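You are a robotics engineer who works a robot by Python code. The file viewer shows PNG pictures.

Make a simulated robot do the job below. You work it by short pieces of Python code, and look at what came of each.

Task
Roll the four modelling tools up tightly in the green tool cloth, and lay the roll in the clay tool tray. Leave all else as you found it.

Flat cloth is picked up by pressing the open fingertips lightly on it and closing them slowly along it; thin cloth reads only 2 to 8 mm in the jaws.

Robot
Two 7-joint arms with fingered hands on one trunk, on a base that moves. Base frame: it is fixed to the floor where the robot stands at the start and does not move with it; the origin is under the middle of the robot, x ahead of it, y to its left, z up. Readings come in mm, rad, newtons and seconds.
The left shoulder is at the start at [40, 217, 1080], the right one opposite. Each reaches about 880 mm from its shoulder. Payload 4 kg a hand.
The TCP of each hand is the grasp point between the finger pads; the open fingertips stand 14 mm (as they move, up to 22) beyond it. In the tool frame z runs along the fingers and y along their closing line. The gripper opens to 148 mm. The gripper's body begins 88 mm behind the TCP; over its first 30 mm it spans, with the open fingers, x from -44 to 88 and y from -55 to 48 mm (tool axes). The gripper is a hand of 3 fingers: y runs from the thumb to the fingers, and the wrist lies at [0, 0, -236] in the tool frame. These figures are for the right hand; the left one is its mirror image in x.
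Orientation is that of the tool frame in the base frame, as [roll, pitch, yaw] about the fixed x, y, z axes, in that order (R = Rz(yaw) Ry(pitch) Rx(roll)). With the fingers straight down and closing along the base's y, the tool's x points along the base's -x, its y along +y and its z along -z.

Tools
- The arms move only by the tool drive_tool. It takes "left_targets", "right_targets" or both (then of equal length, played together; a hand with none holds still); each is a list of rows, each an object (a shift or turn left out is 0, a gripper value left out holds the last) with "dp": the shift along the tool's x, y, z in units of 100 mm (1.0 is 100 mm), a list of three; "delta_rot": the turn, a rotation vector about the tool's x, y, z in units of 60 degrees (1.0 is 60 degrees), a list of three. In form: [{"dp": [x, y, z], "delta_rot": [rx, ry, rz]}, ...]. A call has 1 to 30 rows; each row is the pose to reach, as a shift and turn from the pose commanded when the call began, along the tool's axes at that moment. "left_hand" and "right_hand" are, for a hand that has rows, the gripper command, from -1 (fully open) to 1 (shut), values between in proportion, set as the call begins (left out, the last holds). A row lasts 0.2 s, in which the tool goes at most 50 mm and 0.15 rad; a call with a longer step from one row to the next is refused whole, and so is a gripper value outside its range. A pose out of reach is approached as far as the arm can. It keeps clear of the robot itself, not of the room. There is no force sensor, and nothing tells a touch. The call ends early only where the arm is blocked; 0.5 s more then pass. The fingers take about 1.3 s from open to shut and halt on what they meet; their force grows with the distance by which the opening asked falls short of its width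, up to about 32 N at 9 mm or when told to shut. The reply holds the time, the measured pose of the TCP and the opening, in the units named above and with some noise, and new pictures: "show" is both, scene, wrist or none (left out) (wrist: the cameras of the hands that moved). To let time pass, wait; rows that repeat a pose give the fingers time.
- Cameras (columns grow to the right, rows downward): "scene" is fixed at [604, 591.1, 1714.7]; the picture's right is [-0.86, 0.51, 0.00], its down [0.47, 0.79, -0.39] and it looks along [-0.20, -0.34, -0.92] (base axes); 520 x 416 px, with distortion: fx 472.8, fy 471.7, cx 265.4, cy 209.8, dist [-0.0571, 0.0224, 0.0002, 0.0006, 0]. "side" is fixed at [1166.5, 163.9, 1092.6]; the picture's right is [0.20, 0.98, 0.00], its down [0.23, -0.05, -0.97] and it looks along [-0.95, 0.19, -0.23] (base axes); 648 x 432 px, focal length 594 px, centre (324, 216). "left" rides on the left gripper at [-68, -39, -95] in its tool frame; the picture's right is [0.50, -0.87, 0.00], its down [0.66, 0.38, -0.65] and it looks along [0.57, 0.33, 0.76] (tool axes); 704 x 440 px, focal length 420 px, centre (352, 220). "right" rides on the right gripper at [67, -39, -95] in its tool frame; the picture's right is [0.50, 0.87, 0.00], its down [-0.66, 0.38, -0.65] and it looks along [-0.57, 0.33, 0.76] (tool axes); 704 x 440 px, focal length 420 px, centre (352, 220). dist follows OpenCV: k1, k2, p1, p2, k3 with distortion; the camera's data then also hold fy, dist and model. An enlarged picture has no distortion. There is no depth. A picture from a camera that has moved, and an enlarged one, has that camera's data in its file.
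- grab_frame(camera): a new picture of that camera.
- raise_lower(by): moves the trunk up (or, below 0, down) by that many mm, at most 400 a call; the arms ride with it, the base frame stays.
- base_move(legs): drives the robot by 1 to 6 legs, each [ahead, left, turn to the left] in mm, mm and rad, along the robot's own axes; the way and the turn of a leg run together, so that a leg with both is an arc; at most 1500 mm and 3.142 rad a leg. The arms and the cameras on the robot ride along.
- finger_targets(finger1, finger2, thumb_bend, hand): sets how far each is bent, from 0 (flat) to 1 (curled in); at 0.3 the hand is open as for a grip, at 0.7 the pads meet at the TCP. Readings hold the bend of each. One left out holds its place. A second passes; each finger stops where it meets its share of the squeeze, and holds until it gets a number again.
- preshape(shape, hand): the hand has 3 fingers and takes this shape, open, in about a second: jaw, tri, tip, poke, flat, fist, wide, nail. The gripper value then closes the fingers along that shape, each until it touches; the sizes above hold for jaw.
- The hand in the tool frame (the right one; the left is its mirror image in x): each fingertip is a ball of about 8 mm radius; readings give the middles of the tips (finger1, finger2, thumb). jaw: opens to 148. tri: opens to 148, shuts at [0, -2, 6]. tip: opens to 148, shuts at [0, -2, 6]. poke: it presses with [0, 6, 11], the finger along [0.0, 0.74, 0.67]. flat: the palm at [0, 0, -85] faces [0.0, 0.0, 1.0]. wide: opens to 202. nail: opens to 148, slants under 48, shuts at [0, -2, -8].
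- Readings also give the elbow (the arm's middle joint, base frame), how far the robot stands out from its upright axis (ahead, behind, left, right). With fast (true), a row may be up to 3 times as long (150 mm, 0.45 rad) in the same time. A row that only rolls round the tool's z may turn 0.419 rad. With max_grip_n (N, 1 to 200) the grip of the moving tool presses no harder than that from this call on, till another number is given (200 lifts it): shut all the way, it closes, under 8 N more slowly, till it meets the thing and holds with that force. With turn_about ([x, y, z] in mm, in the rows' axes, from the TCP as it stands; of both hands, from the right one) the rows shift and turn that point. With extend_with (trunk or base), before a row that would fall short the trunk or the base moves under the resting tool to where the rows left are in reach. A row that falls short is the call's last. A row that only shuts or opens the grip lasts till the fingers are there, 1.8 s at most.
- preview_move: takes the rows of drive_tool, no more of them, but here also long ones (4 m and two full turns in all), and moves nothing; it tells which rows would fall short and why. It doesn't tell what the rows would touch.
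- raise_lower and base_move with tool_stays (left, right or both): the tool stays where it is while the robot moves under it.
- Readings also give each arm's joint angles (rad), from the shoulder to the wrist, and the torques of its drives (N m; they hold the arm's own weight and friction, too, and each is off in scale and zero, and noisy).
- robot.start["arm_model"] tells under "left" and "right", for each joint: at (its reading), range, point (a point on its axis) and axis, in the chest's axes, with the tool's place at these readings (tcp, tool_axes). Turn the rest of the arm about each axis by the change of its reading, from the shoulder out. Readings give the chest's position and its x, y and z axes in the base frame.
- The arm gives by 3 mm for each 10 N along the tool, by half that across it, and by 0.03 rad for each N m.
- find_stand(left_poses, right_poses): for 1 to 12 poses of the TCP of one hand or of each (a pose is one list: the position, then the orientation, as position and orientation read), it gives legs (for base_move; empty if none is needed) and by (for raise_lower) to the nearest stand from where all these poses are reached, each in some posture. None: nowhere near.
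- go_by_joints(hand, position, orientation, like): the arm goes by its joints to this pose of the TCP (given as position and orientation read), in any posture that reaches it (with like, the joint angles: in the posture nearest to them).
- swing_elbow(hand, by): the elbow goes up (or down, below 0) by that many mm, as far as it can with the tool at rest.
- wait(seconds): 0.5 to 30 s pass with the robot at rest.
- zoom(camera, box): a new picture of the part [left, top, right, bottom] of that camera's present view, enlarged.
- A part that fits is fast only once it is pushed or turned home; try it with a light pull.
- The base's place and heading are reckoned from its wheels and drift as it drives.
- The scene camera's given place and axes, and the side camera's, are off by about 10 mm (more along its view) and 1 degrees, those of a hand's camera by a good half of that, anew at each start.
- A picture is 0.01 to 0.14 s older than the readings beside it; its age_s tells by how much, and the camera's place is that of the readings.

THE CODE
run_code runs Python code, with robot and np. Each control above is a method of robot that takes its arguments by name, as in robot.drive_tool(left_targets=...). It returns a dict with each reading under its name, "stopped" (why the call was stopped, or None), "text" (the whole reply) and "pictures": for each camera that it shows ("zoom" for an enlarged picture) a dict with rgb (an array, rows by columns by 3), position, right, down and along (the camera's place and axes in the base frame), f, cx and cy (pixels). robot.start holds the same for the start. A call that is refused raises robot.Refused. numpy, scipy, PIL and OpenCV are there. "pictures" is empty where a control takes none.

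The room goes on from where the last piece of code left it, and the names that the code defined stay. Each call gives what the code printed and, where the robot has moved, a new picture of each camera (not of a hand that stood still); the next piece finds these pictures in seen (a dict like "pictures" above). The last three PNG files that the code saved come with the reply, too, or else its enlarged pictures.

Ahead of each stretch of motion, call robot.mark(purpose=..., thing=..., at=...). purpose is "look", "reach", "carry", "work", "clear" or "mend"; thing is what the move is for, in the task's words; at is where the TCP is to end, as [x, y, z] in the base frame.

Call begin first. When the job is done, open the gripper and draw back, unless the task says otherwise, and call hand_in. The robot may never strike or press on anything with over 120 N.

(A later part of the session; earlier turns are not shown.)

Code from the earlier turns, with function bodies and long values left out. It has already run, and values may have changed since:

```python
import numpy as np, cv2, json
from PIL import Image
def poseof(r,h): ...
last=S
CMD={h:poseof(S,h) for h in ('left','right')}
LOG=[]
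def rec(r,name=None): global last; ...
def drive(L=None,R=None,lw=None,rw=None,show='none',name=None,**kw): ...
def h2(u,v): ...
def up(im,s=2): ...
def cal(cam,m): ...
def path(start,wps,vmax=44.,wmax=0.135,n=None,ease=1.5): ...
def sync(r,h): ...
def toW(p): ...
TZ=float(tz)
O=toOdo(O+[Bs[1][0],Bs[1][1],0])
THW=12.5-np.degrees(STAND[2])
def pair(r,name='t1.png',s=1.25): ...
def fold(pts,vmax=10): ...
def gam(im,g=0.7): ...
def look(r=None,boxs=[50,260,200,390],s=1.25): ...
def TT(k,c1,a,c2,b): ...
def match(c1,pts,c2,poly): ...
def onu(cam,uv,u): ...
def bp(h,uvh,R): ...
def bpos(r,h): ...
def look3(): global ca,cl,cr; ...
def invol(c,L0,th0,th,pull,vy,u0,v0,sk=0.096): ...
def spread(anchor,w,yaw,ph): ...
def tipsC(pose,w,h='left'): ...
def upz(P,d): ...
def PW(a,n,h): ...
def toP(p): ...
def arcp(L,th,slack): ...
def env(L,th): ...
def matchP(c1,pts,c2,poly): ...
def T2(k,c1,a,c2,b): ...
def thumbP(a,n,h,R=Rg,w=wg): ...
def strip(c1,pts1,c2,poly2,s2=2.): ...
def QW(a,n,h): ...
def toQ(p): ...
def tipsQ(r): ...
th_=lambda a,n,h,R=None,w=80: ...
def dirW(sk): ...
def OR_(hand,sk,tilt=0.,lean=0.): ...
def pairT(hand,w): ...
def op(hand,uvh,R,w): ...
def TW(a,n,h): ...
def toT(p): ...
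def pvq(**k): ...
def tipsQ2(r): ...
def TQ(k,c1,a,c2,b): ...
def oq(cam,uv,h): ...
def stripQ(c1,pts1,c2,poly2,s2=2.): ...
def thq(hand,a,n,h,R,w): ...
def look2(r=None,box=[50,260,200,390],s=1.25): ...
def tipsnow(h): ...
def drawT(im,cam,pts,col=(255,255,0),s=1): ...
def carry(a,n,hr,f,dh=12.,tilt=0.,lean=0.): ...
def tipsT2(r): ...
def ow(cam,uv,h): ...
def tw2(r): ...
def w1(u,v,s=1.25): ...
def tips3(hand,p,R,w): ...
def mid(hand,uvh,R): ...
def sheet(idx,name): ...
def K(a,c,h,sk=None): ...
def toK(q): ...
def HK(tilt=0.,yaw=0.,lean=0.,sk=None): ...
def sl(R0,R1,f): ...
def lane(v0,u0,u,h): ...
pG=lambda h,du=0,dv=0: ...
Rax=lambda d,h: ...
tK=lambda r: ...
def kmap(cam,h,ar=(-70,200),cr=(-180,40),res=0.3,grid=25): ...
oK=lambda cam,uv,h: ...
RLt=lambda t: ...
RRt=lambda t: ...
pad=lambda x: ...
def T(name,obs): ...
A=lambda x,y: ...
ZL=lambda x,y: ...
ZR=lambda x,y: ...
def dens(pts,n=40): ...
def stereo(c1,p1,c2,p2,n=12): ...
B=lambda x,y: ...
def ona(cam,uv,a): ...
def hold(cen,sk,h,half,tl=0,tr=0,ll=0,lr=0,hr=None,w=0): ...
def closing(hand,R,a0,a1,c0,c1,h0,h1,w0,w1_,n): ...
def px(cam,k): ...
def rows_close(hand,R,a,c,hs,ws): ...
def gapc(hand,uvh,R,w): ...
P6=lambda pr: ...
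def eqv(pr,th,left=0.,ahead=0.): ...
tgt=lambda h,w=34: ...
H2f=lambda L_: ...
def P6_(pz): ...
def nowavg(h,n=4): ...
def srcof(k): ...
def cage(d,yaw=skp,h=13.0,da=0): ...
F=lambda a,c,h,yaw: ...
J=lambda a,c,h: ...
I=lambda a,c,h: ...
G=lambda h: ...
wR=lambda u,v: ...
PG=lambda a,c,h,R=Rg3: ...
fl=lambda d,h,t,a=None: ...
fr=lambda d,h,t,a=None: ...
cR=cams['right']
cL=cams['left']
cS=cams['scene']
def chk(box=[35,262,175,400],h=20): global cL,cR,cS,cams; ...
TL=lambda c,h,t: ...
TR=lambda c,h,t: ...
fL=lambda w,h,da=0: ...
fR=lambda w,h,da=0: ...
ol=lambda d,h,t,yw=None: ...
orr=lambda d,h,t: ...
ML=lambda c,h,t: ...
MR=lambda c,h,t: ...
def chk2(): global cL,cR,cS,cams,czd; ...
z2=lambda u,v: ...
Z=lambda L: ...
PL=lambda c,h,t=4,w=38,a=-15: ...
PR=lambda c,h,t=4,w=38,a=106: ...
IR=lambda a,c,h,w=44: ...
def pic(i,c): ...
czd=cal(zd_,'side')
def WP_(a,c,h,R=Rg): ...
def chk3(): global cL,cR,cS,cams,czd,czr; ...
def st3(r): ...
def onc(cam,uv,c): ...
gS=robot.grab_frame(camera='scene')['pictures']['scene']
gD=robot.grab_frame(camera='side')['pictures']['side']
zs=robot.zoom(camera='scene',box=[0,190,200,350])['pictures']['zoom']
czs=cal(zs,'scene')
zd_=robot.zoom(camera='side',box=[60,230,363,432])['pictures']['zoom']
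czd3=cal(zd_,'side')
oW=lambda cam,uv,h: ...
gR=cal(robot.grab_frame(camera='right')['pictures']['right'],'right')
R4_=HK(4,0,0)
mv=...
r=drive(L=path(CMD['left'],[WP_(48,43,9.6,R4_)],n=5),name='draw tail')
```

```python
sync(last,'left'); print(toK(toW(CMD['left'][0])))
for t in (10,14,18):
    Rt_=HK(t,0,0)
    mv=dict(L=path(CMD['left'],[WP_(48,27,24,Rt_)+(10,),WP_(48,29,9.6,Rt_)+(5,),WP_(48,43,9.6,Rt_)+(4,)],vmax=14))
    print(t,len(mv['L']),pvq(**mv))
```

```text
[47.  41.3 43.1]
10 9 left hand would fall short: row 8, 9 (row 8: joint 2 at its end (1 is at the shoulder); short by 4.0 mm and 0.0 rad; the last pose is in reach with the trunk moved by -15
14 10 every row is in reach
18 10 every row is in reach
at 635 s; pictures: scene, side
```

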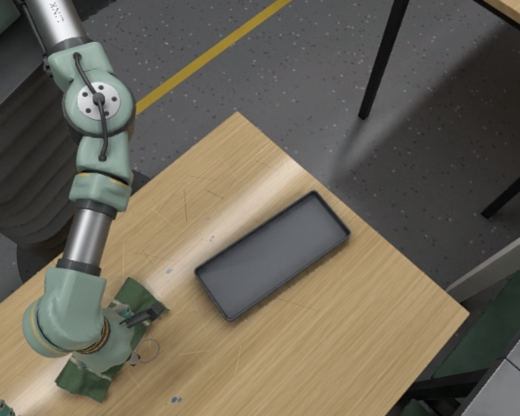

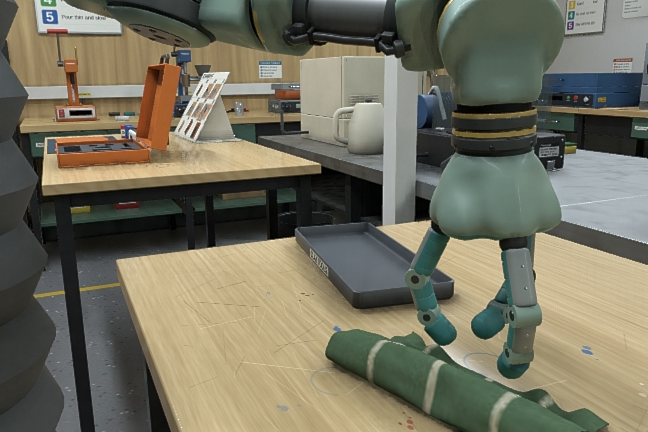

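```python
Rt_=HK(15,0,0)
def goL(wps,name,show='none',n=None,vmax=14,**kw):
    mv=dict(L=path(CMD['left'],wps,vmax=vmax,n=n))
    t=pvq(**mv)
    if 'every row' not in t: print('PREVIEW',t); raise SystemExit
    r=drive(**mv,name=name,show=show,**kw)
    if 'out of reach' in r['text']: print('SHORT'); sync(r,'left')
    return r
r=goL([WP_(48,28,21,Rt_)],'above tail',vmax=10); st3(r)
err=poseof(r,'left')[0]-CMD['left'][0]; print('err',err.round(1),(CMD['left'][1].inv()*poseof(r,'left')[1]).as_rotvec().round(3))
if np.linalg.norm(err)>2: sync(r,'left')
r=goL([WP_(48,29,9.3,Rt_)],'on tail 2',n=3); st3(r)
r=goL([WP_(48,43,9.5,Rt_)],'draw tail 2',n=5); st3(r)
chk3()
```

```text
[[16.8, 27.6, 21.3], [78.8, 28.8, 20.9], [47.5, 29.6, 40.3]] gap -14.6 [0.55, 0.55, 0.83] [[-30.7, 18.5, 4.7], [31.3, 17.7, 5.6], [0.1, 11.9, -13.1]] [16.74, -4.08, 4.39, 1.2, -0.18, -0.04, -0.09] tcp h 30.7 cmd 31.5 636.3
err [-0.5  0.3 -0.9] [-0.  0. -0.]
[[16.1, 29.5, 11.1], [78.1, 29.2, 11.3], [47.2, 29.6, 30.0]] gap -15.8 [0.55, 0.55, 0.84] [[-31.1, 16.7, 5.1], [30.9, 17.2, 5.0], [0.1, 11.9, -13.1]] [15.25, -4.86, 3.45, 0.91, -0.08, 0.02, -0.11] tcp h 20.4 cmd 19.8 637.5
[[15.0, 46.0, 10.2], [77.4, 44.2, 9.7], [47.0, 44.6, 28.9]] gap -16.5 [0.55, 0.56, 0.84] [[-31.9, 15.3, 5.4], [30.5, 17.4, 5.3], [0.1, 11.9, -13.1]] [15.91, -4.95, 3.83, 1.27, -0.35, -0.11, 0.02] tcp h 19.4 cmd 20.0 638.8
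at 639 s; pictures: scene, left, side, t1.png, t2.png, t3.png
```

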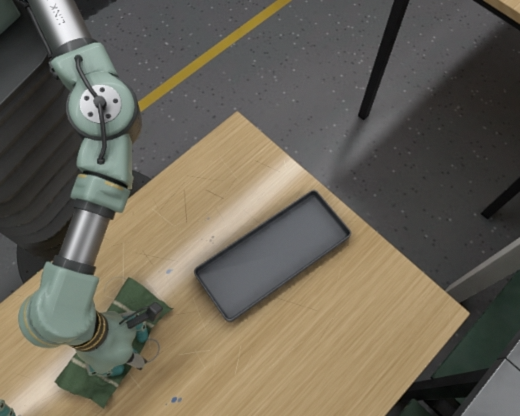

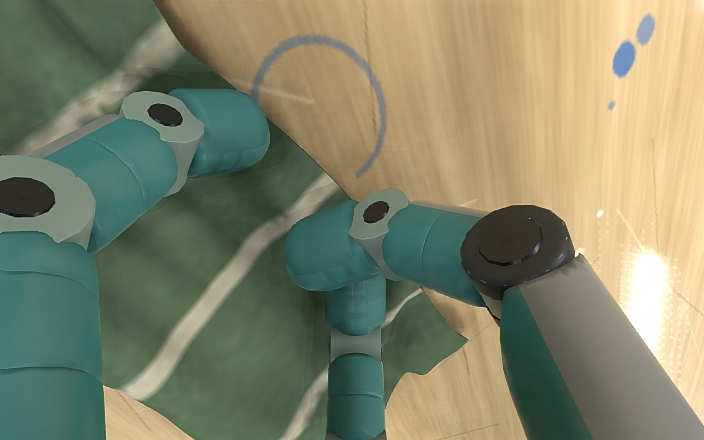

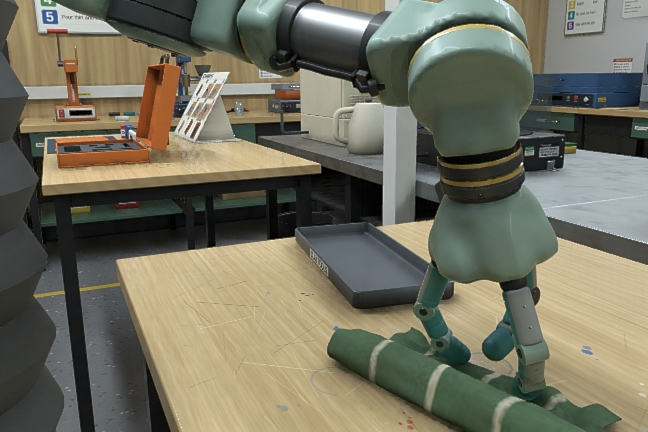

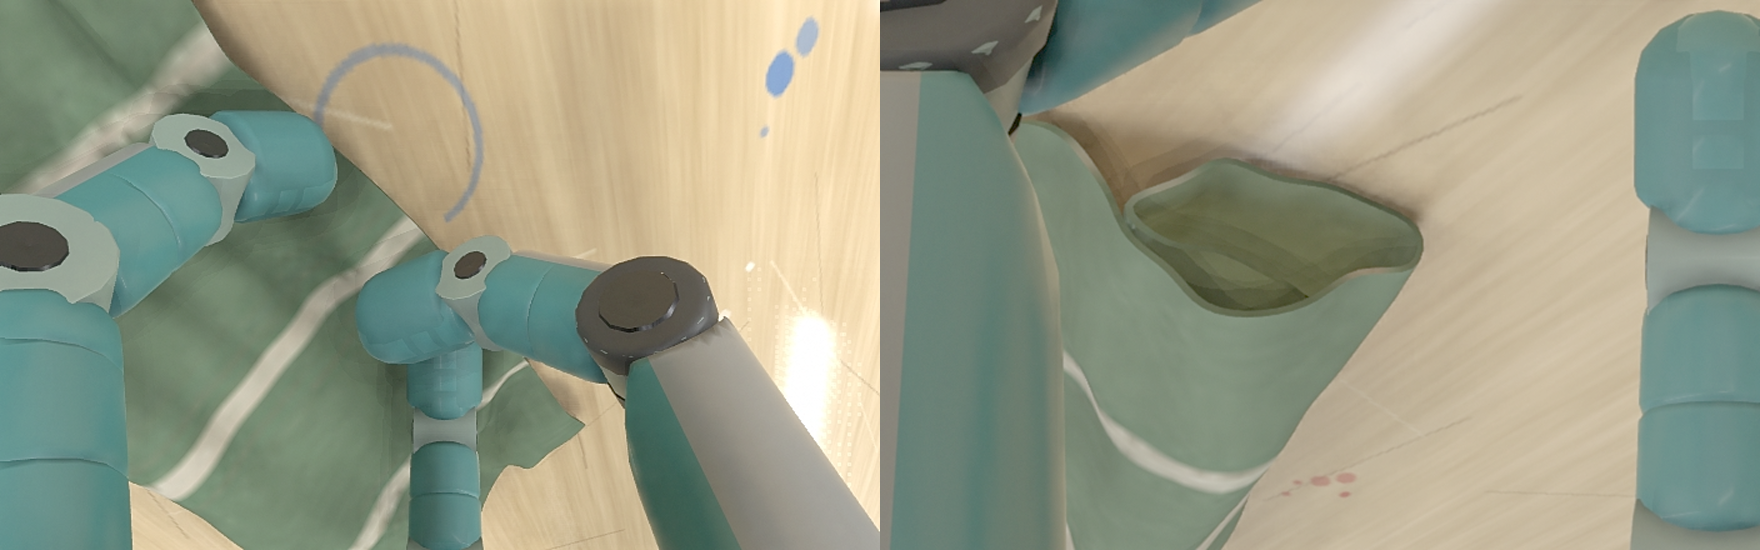

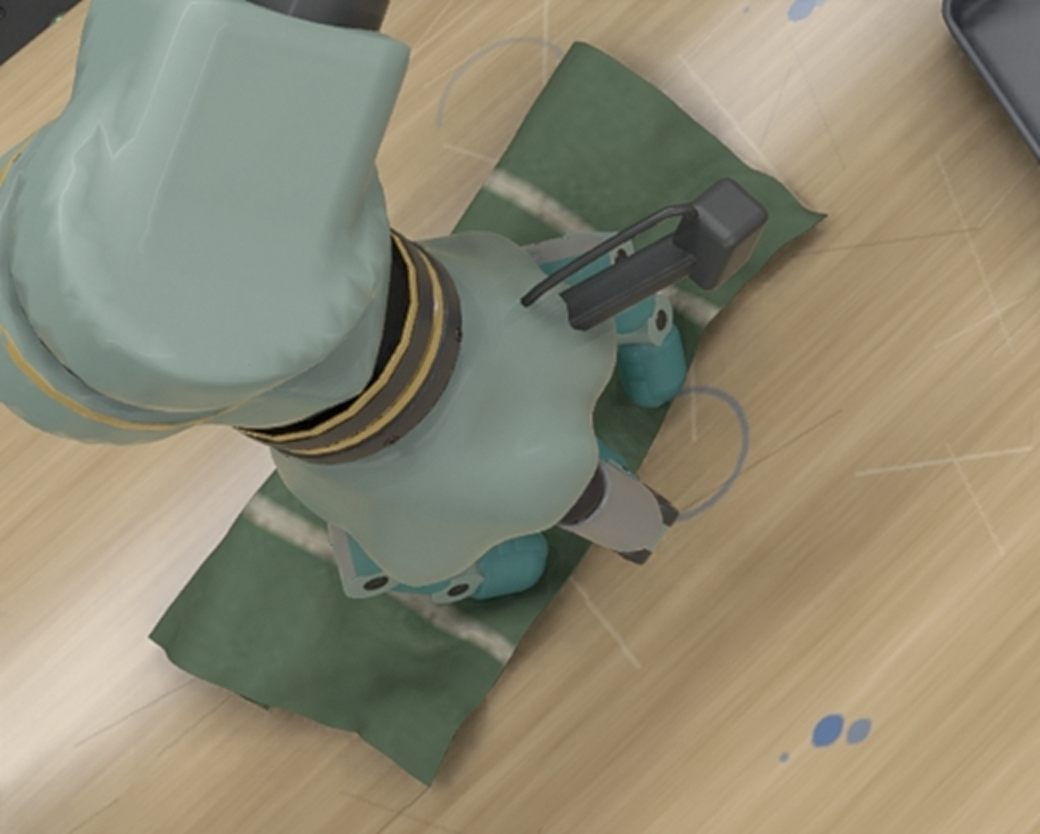

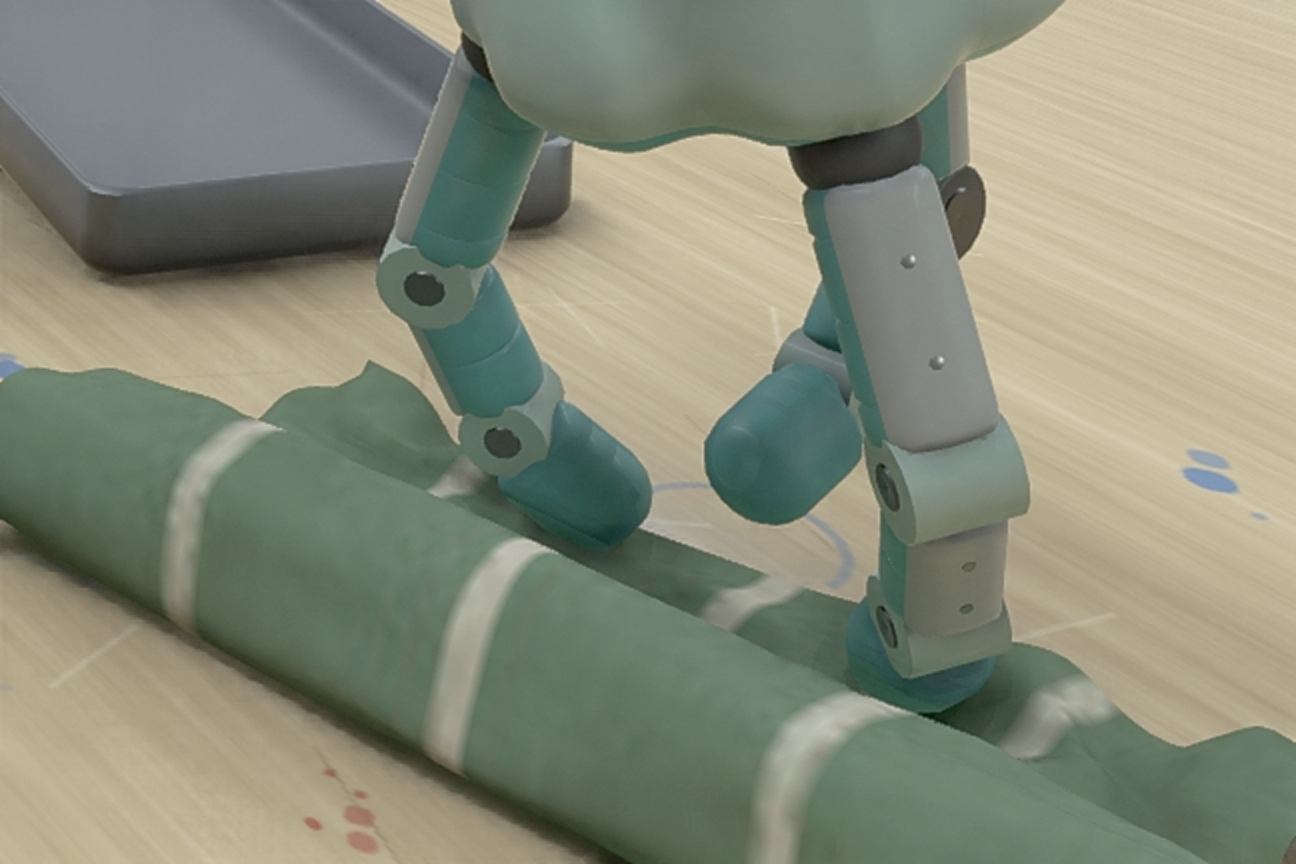

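```python
print('mid stripe'); stereo(czd,Z([(448,762),(450,710),(458,660),(475,610),(500,570),(525,547),(552,552)]),cL,[w1(*p) for p in [(165,492),(190,470),(215,435),(250,385),(290,335),(330,295),(370,262),(415,228)]],n=10)
print('right stripe'); stereo(czd,Z([(775,860),(778,810),(795,765),(825,725),(865,703),(910,712)]),cS,[h2(*p) for p in [(252,508),(290,528),(325,548),(400,597),(450,622),(505,655)]],n=10)
print('left stripe'); stereo(czd,Z([(180,625),(178,570),(185,510),(205,465),(245,428),(278,428)]),cS,[h2(*p) for p in [(490,178),(530,198),(575,226),(620,255)]],n=10)
print([oK(czd,z2(*uv),5) for uv in [(5,520),(190,635),(460,775),(625,862)]])
Image.fromarray(kmap(cS,10,(-80,180),(-70,100),0.3)).save('t2.png')
```

```text
mid stripe
   [ 62.5 -42.4  13.1] 2.3
   [ 60.2 -39.7  15.8] 2.5
   [ 57.9 -36.8  18.5] 2.6
   [ 55.7 -33.8  21.2] 2.6
   [ 53.7 -30.6  24. ] 2.3
   [ 51.8 -27.3  26.7] 1.9
   [ 50.2 -23.9  29.3] 1.1
   [ 48.8 -20.3  31.9] 0.2
   [ 47.4 -14.4  32.8] 0.1
   [46.4 -6.6 29.3] 0.0
right stripe
   [110.  -31.   17.4] 0.8
   [109.4 -29.9  20.7] 1.0
   [108.8 -28.7  23.9] 1.2
   [108.7 -27.3  27.2] 0.8
   [108.6 -25.8  30.3] 0.4
   [108.4 -22.9  32.5] 0.0
   [107.5 -17.6  32.8] 0.0
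   [106.5 -11.   32. ] 0.0
   [106.   -4.4  29.4] 0.0
   [105.7   2.5  26. ] 0.0
left stripe
   [ -9.9 -34.6   1.4] 0.0
   [ -9.5 -35.3   7.1] 0.0
   [ -9.1 -35.8  12.5] 0.0
   [ -8.9 -35.4  17.6] 0.0
   [ -8.7 -34.8  22.5] 0.0
   [ -8.8 -32.5  26.5] 0.0
   [ -9.  -29.6  30.1] 0.0
   [ -9.6 -24.6  31.8] 0.0
   [-10.4 -18.9  32.8] 0.0
   [-11.2 -11.7  30.4] 0.0
[[-52.8, -39.2, 5.0], [-1.5, -39.7, 5.0], [54.8, -34.9, 5.0], [84.9, -32.6, 5.0]]
at 639 s; pictures: t2.png
```

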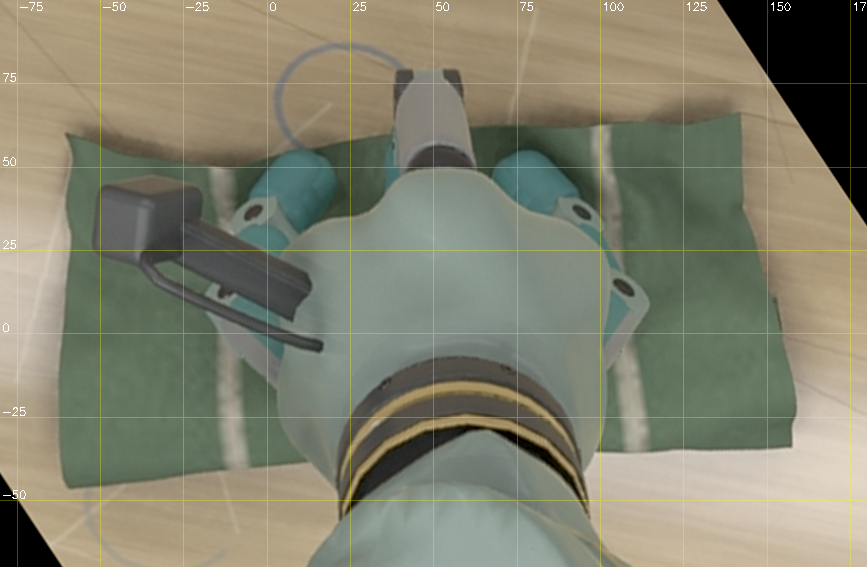

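```python
Rp3=HK(0,1,0)
robot.mark(purpose='reach',thing='the roll',at=gapc('left',K(54,-17,22),Rp3,20)[0].tolist())
r=goL([WP_(48,42,30,Rt_)+(10,),WP_(51,10,52,HK(7,.5,0))+(20,),gapc('left',K(54,-17,54),Rp3,38)+(20,)],'above roll 4',vmax=20); st3(r)
r=rec(robot.preshape(shape='jaw',hand='left'),'jaw')
r=goL([gapc('left',K(54,-17,46),Rp3,38)],'narrow',n=6,lw=38,max_grip_n=200); st3(r)
r=goL([gapc('left',K(54,-17,23),Rp3,38)],'astride top',n=5); st3(r)
chk3()
```

```text
[[22.5, -42.0, 52.1], [83.9, -40.4, 53.0], [53.3, -34.7, 71.9]] gap -9.5 [0.55, 0.55, 0.83] [[-30.8, 18.6, 6.8], [30.6, 18.2, 5.8], [0.1, 11.9, -13.1]] [16.0, -3.47, 4.65, 1.48, 0.0, 0.13, -0.04] tcp h 58.9 cmd 60.0 641.2
[[29.6, -37.6, 45.4], [75.8, -37.6, 45.1], [51.7, 2.5, 45.1]] gap 24.1 [0.6, 0.6, 0.6] [[-22.9, 13.2, 5.9], [23.3, 14.2, 6.1], [0.0, -26.4, 6.2]] [15.74, -3.71, 4.42, 1.14, -0.15, -0.02, -0.02] tcp h 51.3 cmd 52.0 645.7
[[31.9, -38.5, 22.2], [78.1, -38.6, 21.9], [54.0, 1.5, 22.0]] gap 24.0 [0.6, 0.6, 0.6] [[-22.9, 13.2, 5.9], [23.3, 14.2, 6.1], [0.0, -26.4, 6.2]] [14.81, -4.15, 3.75, 1.59, -0.01, 0.11, 0.01] tcp h 28.1 cmd 29.0 646.9
at 647 s; pictures: scene, left, side, t1.png, t2.png, t3.png
```

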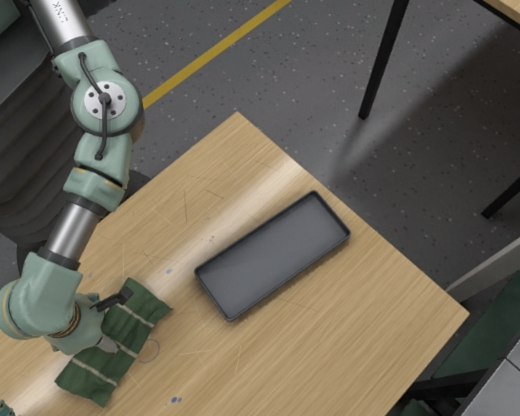

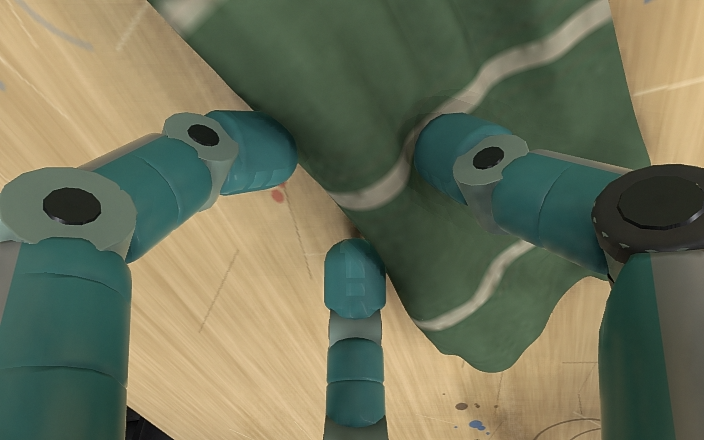

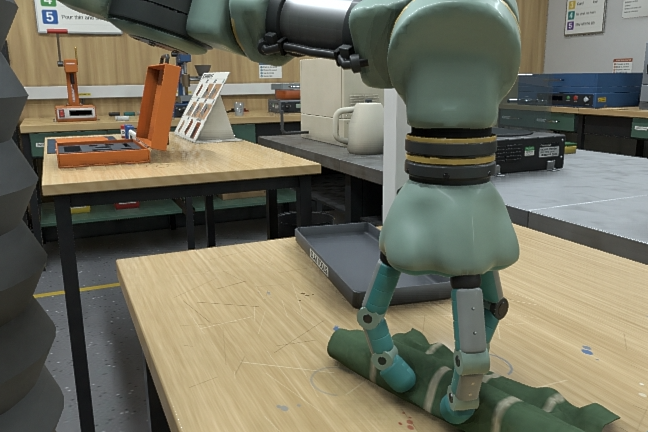

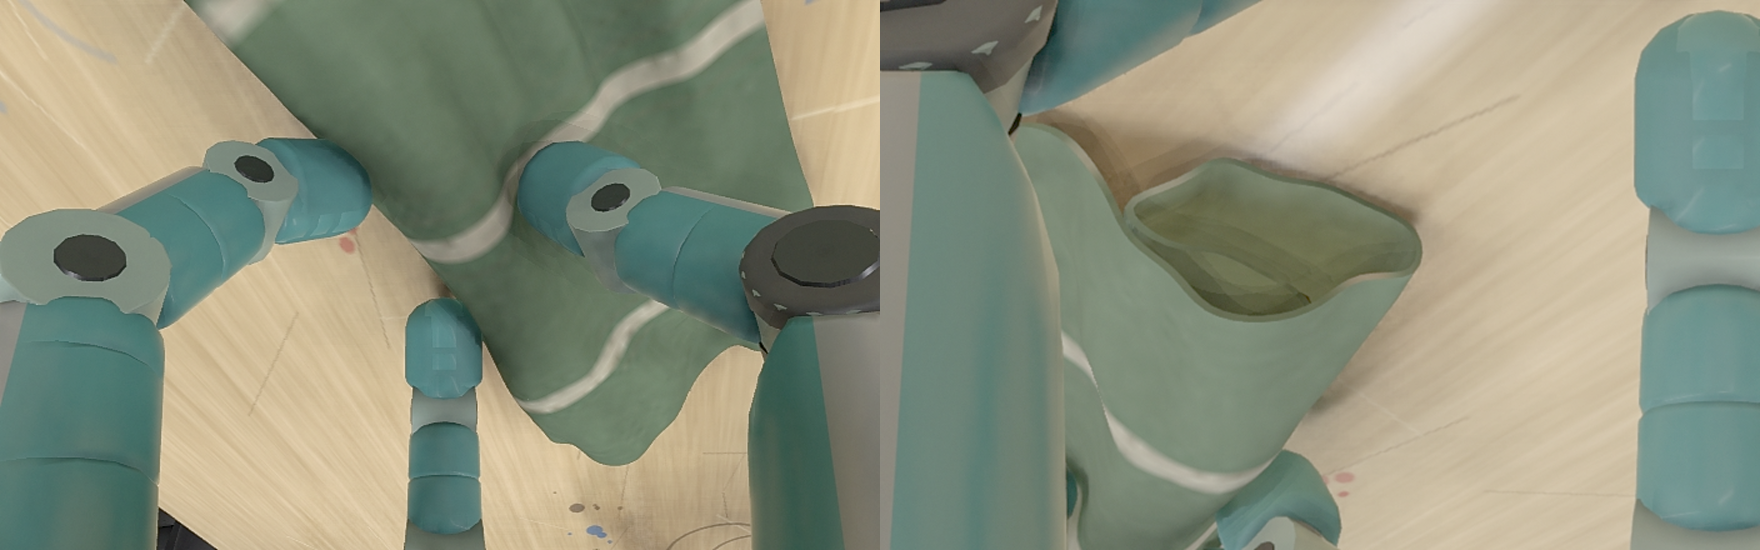

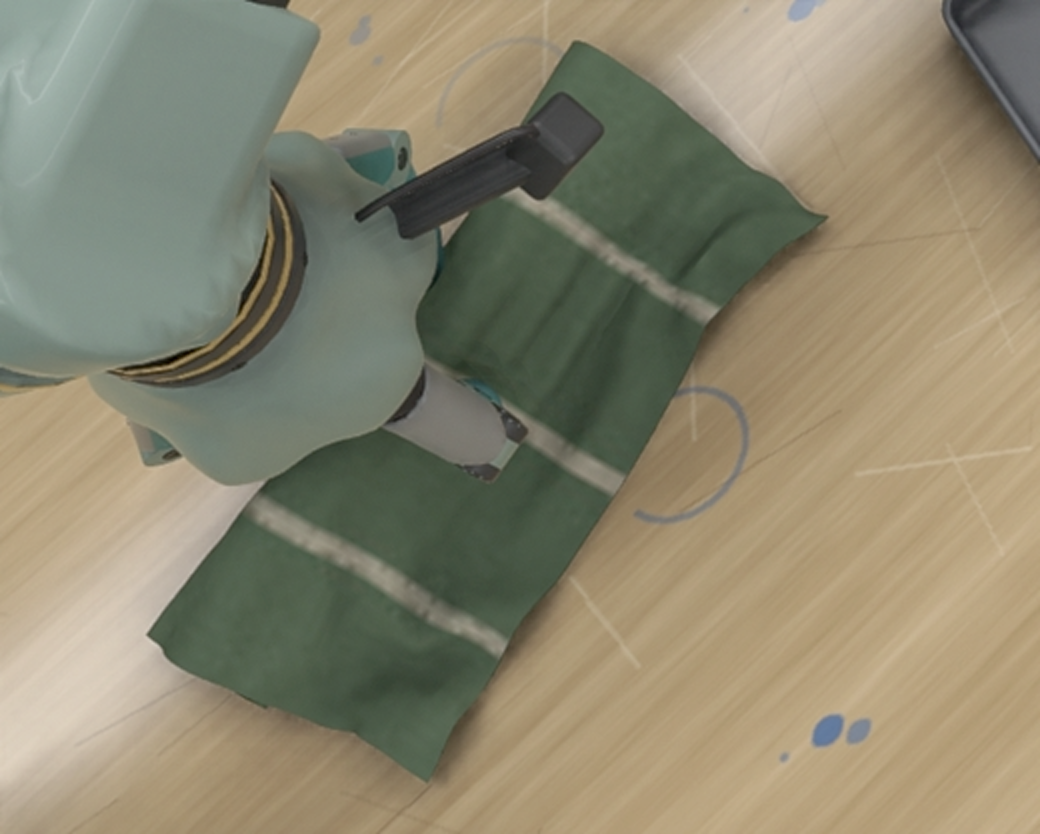

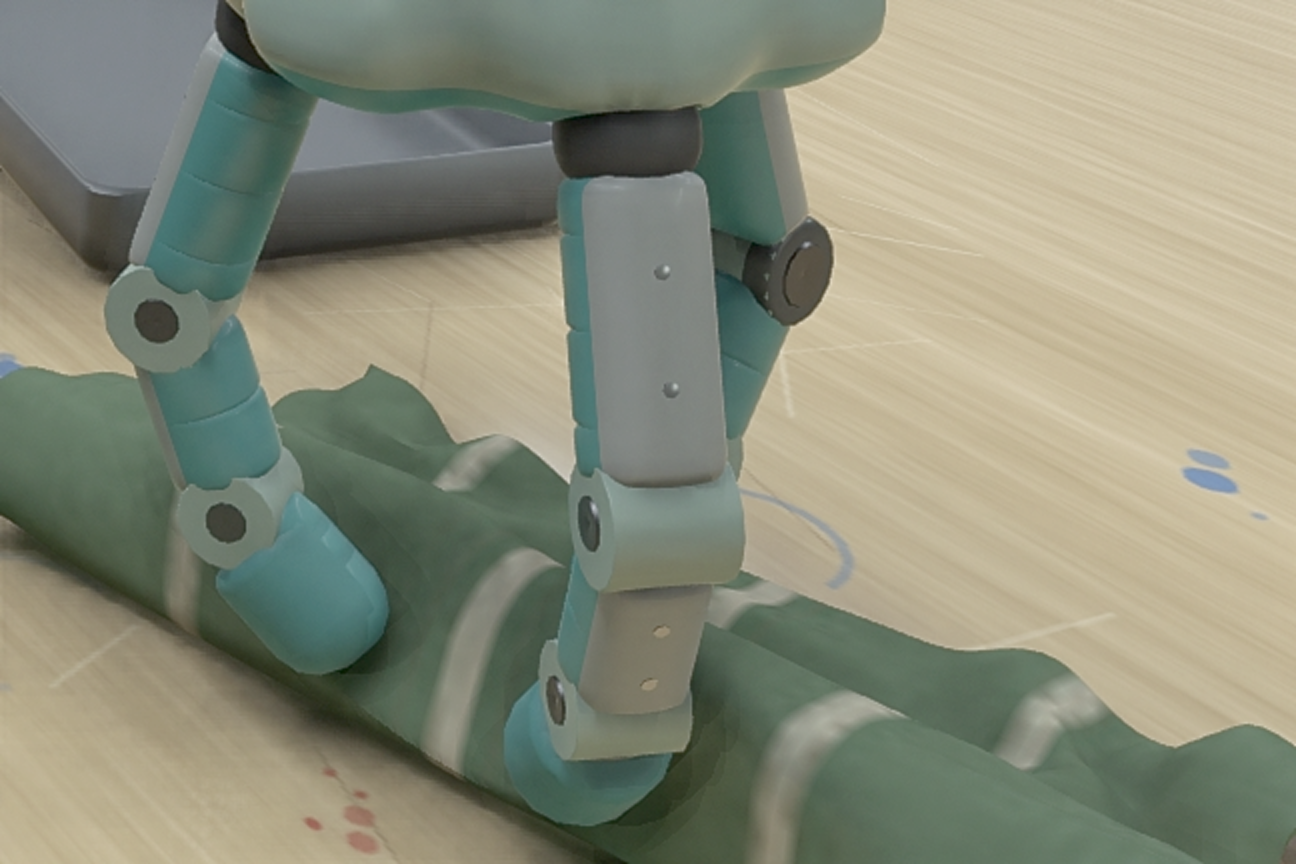

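```python
r=goL([gapc('left',K(54,-16.3,22.5),Rp3,20)],'shut on top',n=5,lw=0,max_grip_n=25); st3(r); print(r['left_grip_width'])
chk3()
```

```text
[[45.3, -27.5, 23.4], [60.9, -26.5, 24.1], [52.9, 3.0, 23.7]] gap 14.0 [0.69, 0.69, 0.62] [[-8.3, 7.2, 6.0], [7.3, 6.5, 5.2], [-0.1, -23.1, 5.7]] [13.13, -4.18, 2.9, 0.84, -0.16, 0.07, -0.04] tcp h 29.4 cmd 28.5 648.6
16.3
at 650 s; pictures: scene, left, side, t1.png, t2.png, t3.png
```

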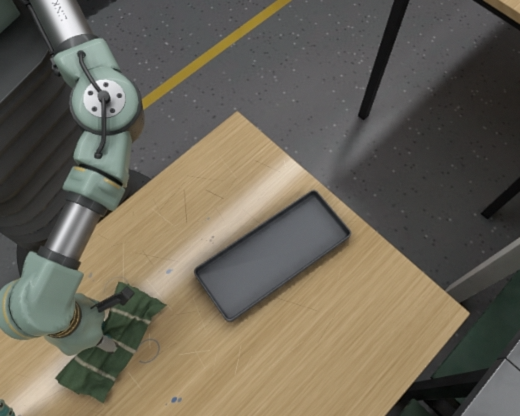

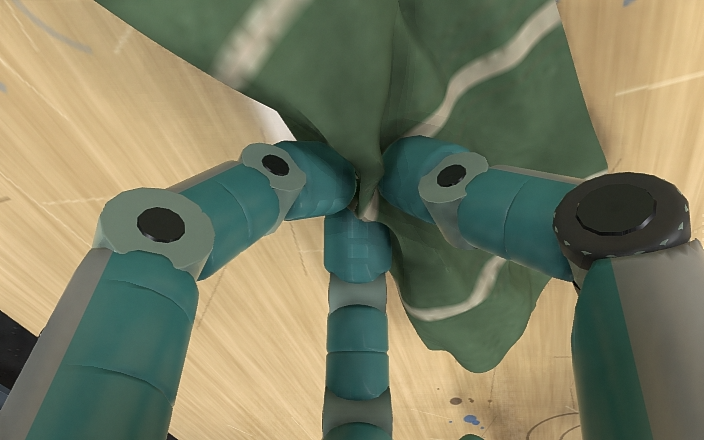

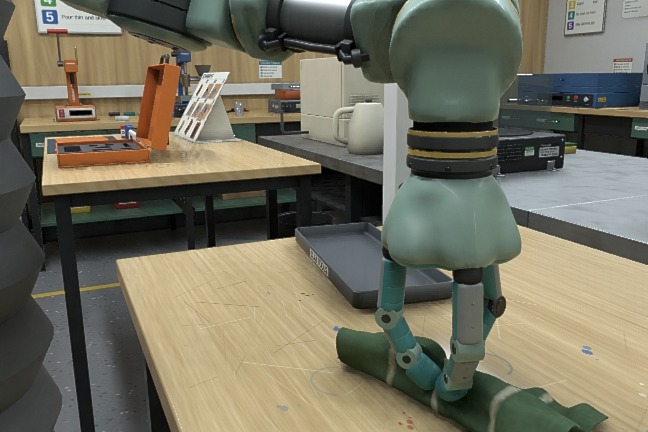

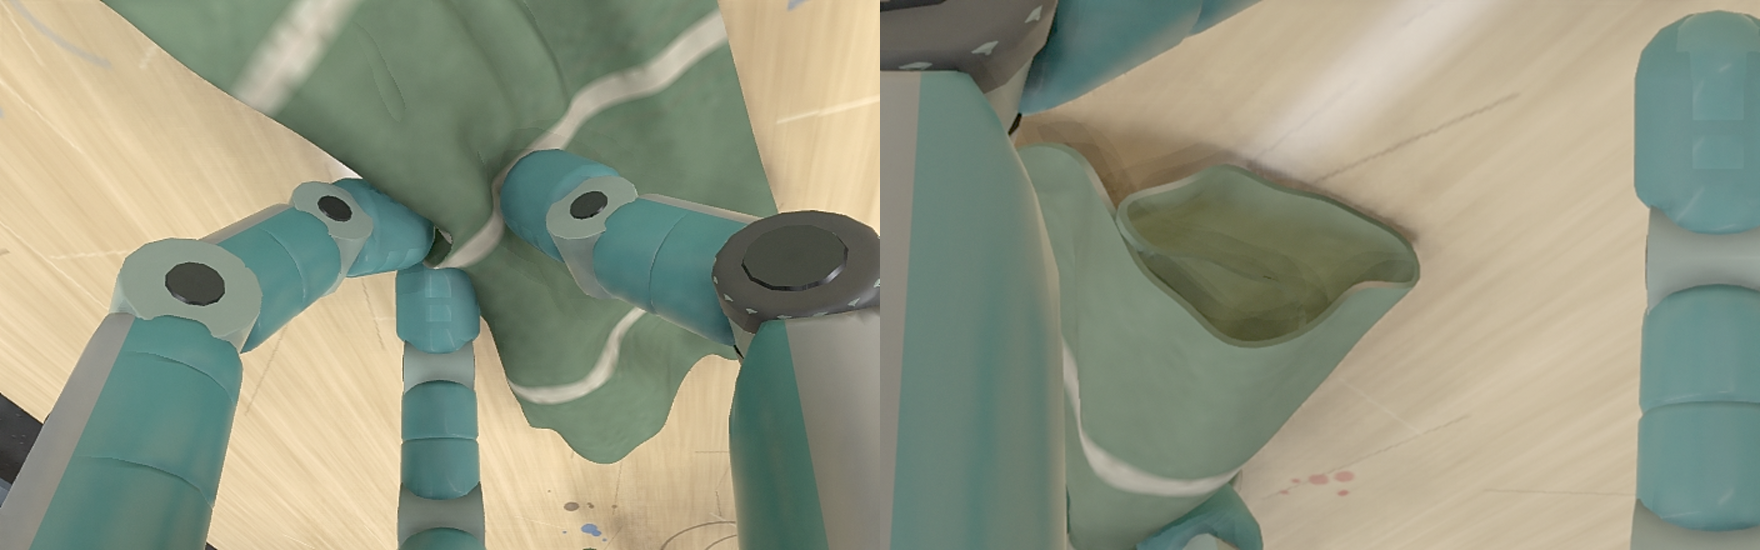

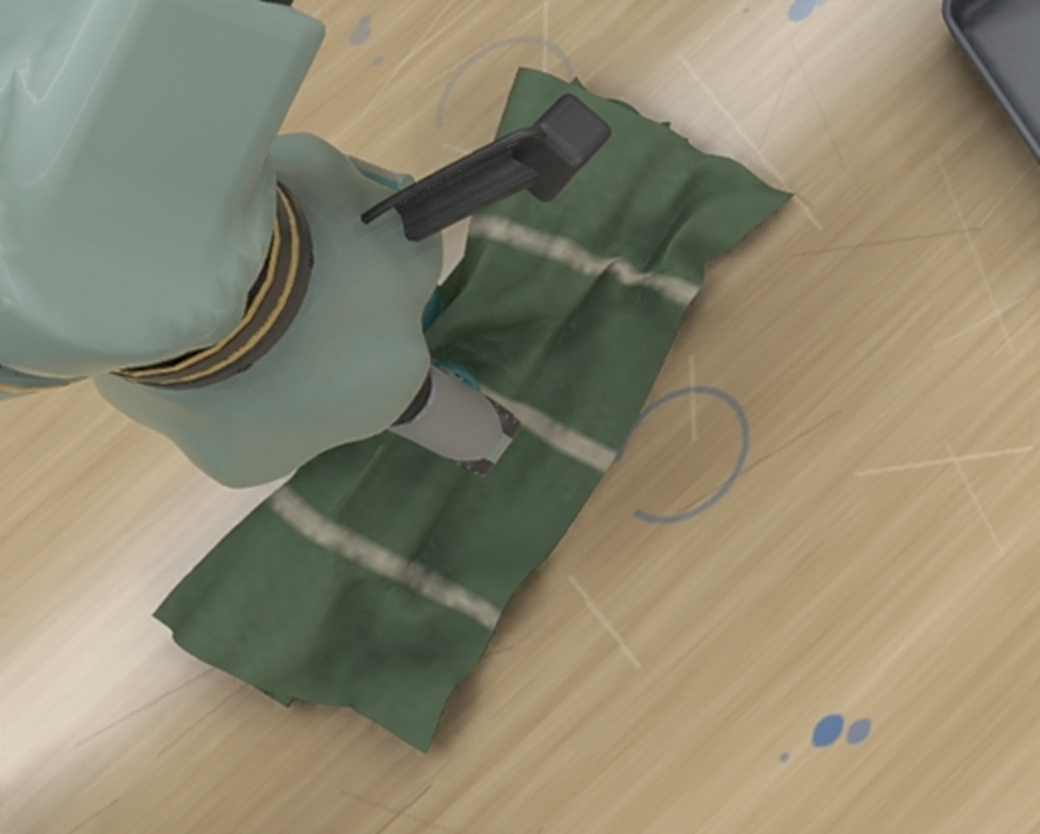

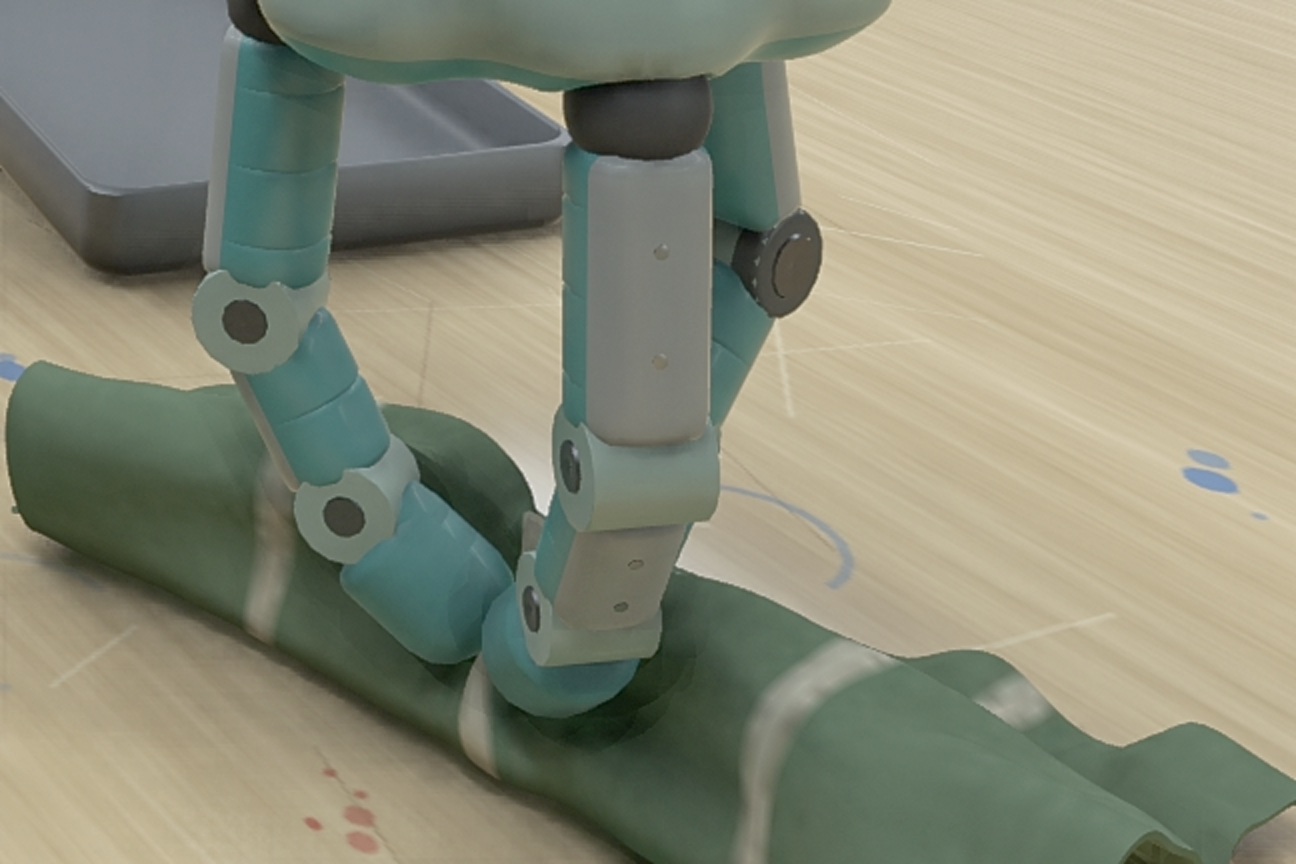

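```python
p0,R0=CMD['left']
robot.mark(purpose='carry',thing='the roll',at=(p0+np.array([0,0,15.])).tolist())
r=goL([(p0+np.array([0,0,15.]),R0)],'test lift 4',n=4); st3(r); print(r['left_grip_width'])
chk3()
```

```text
[[46.2, -21.5, 38.0], [61.0, -21.0, 38.0], [54.5, -4.1, 39.0]] gap 1.1 [0.7, 0.71, 0.65] [[-8.3, 2.1, 5.3], [6.5, 1.9, 5.2], [0.4, -15.1, 4.3]] [16.67, -4.96, 4.59, 1.13, -0.06, 0.06, -0.08] tcp h 43.3 cmd 43.5 651.8
11.6
at 652 s; pictures: scene, left, side, t1.png, t2.png, t3.png
```

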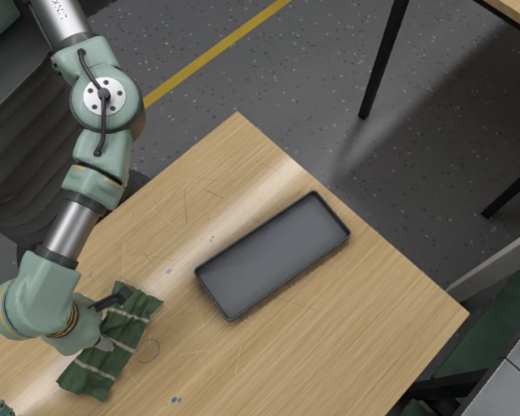

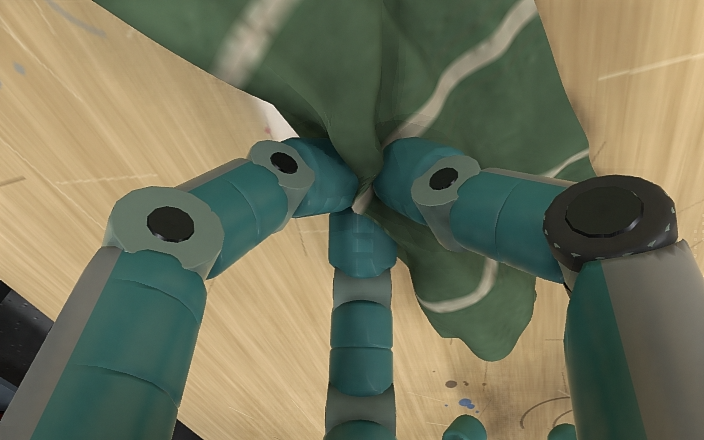

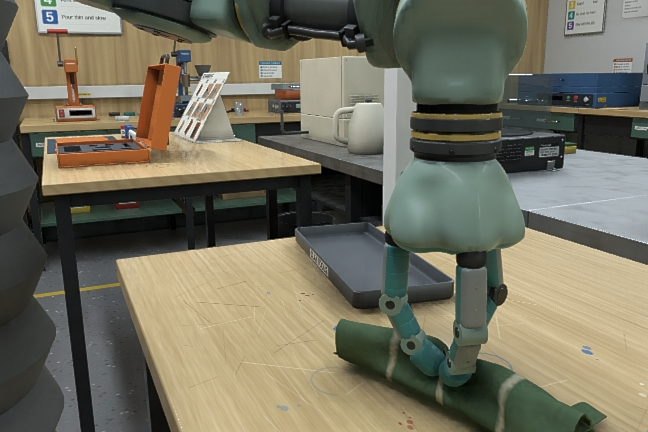

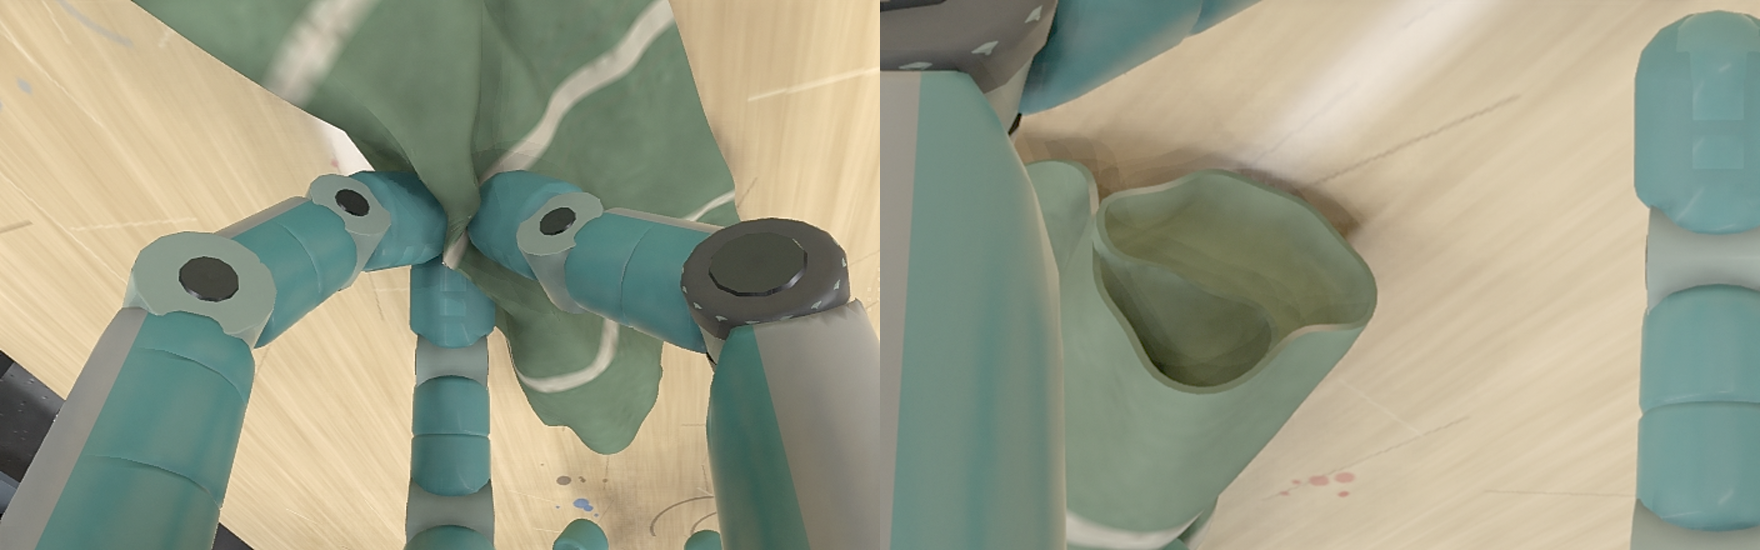

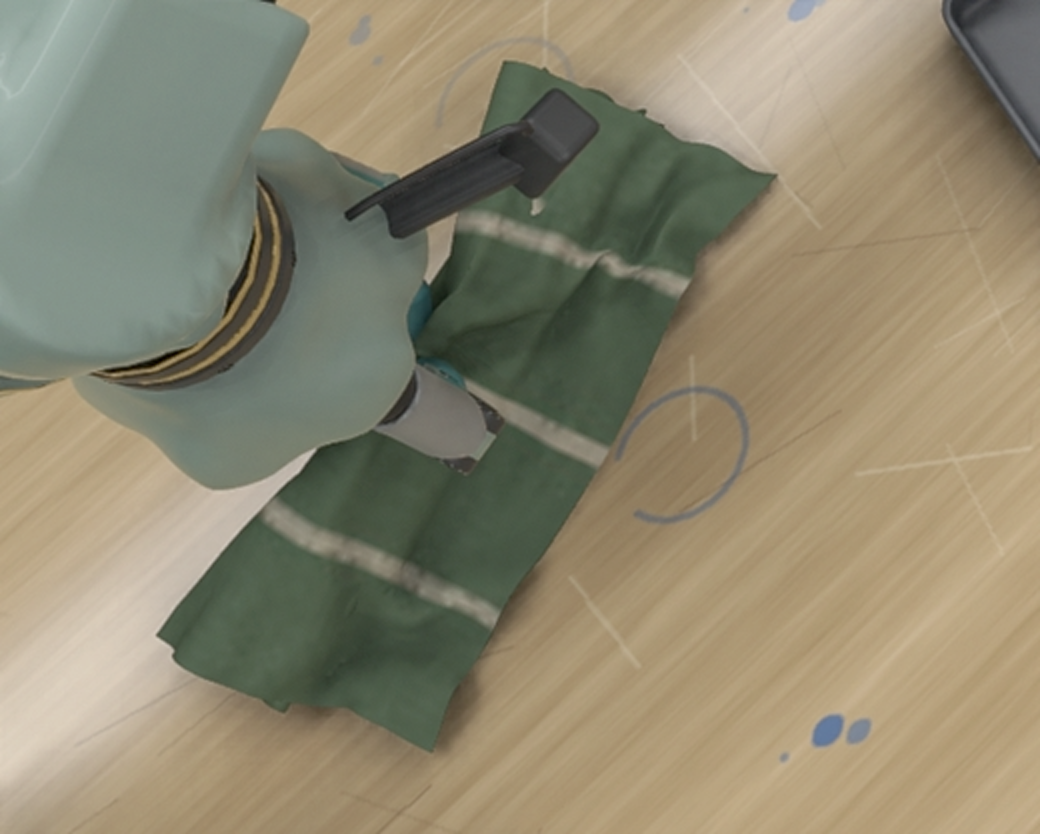

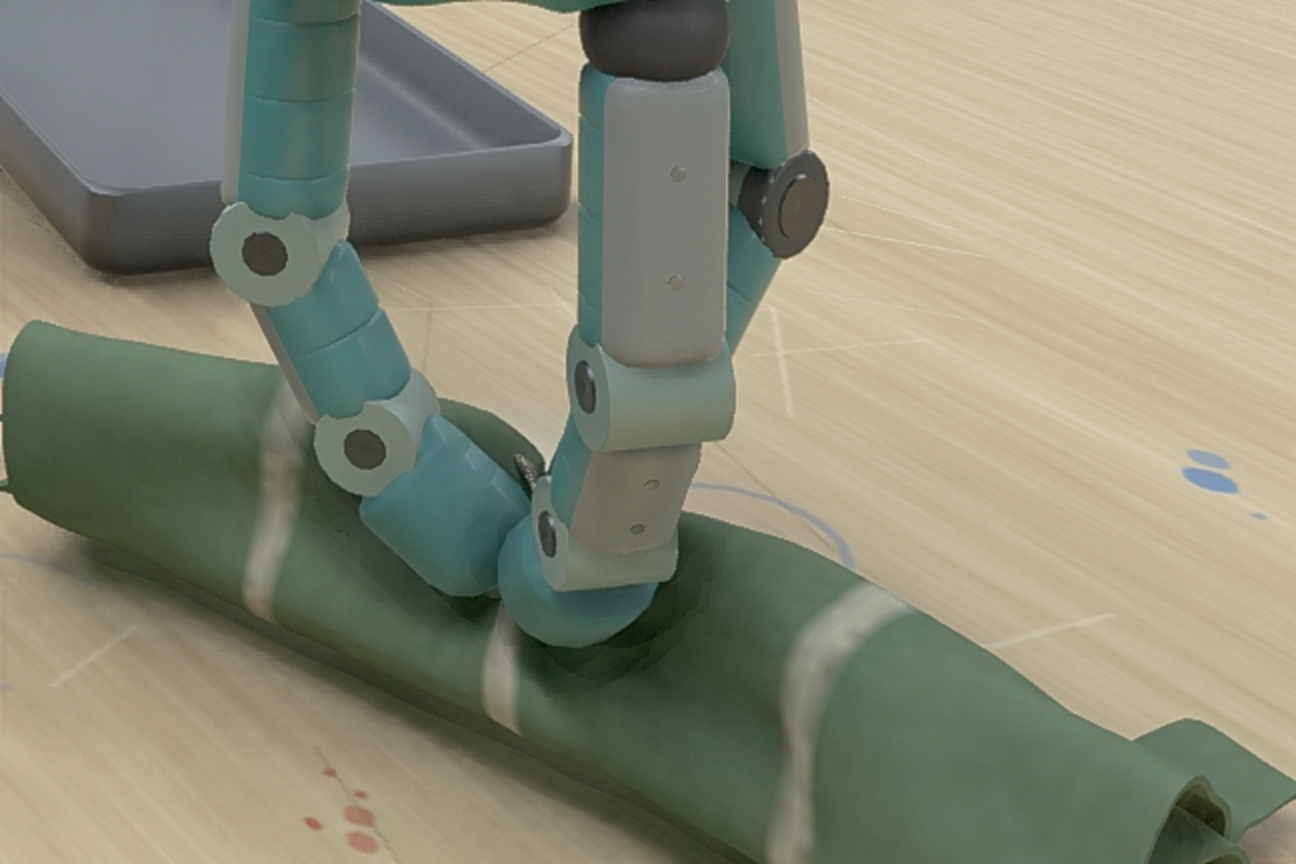

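```python
zl=robot.zoom(camera='left',box=[270,130,450,243])['pictures']['zoom']; czl=cal(zl,'left')
Image.fromarray(up(gam(zl['rgb'],.55),2)).save('t1.png')
zr=robot.zoom(camera='right',box=[120,290,280,410])['pictures']['zoom']; czr=cal(zr,'right')
Image.fromarray(up(gam(zr['rgb'],.45),2)).save('t2.png')
zd2=robot.zoom(camera='side',box=[305,300,455,400])['pictures']['zoom']; czd2=cal(zd2,'side')
Image.fromarray(up(gam(zd2['rgb'],.55),2)).save('t3.png')
```

```text
at 652 s; pictures: t1.png, t2.png, t3.png
```

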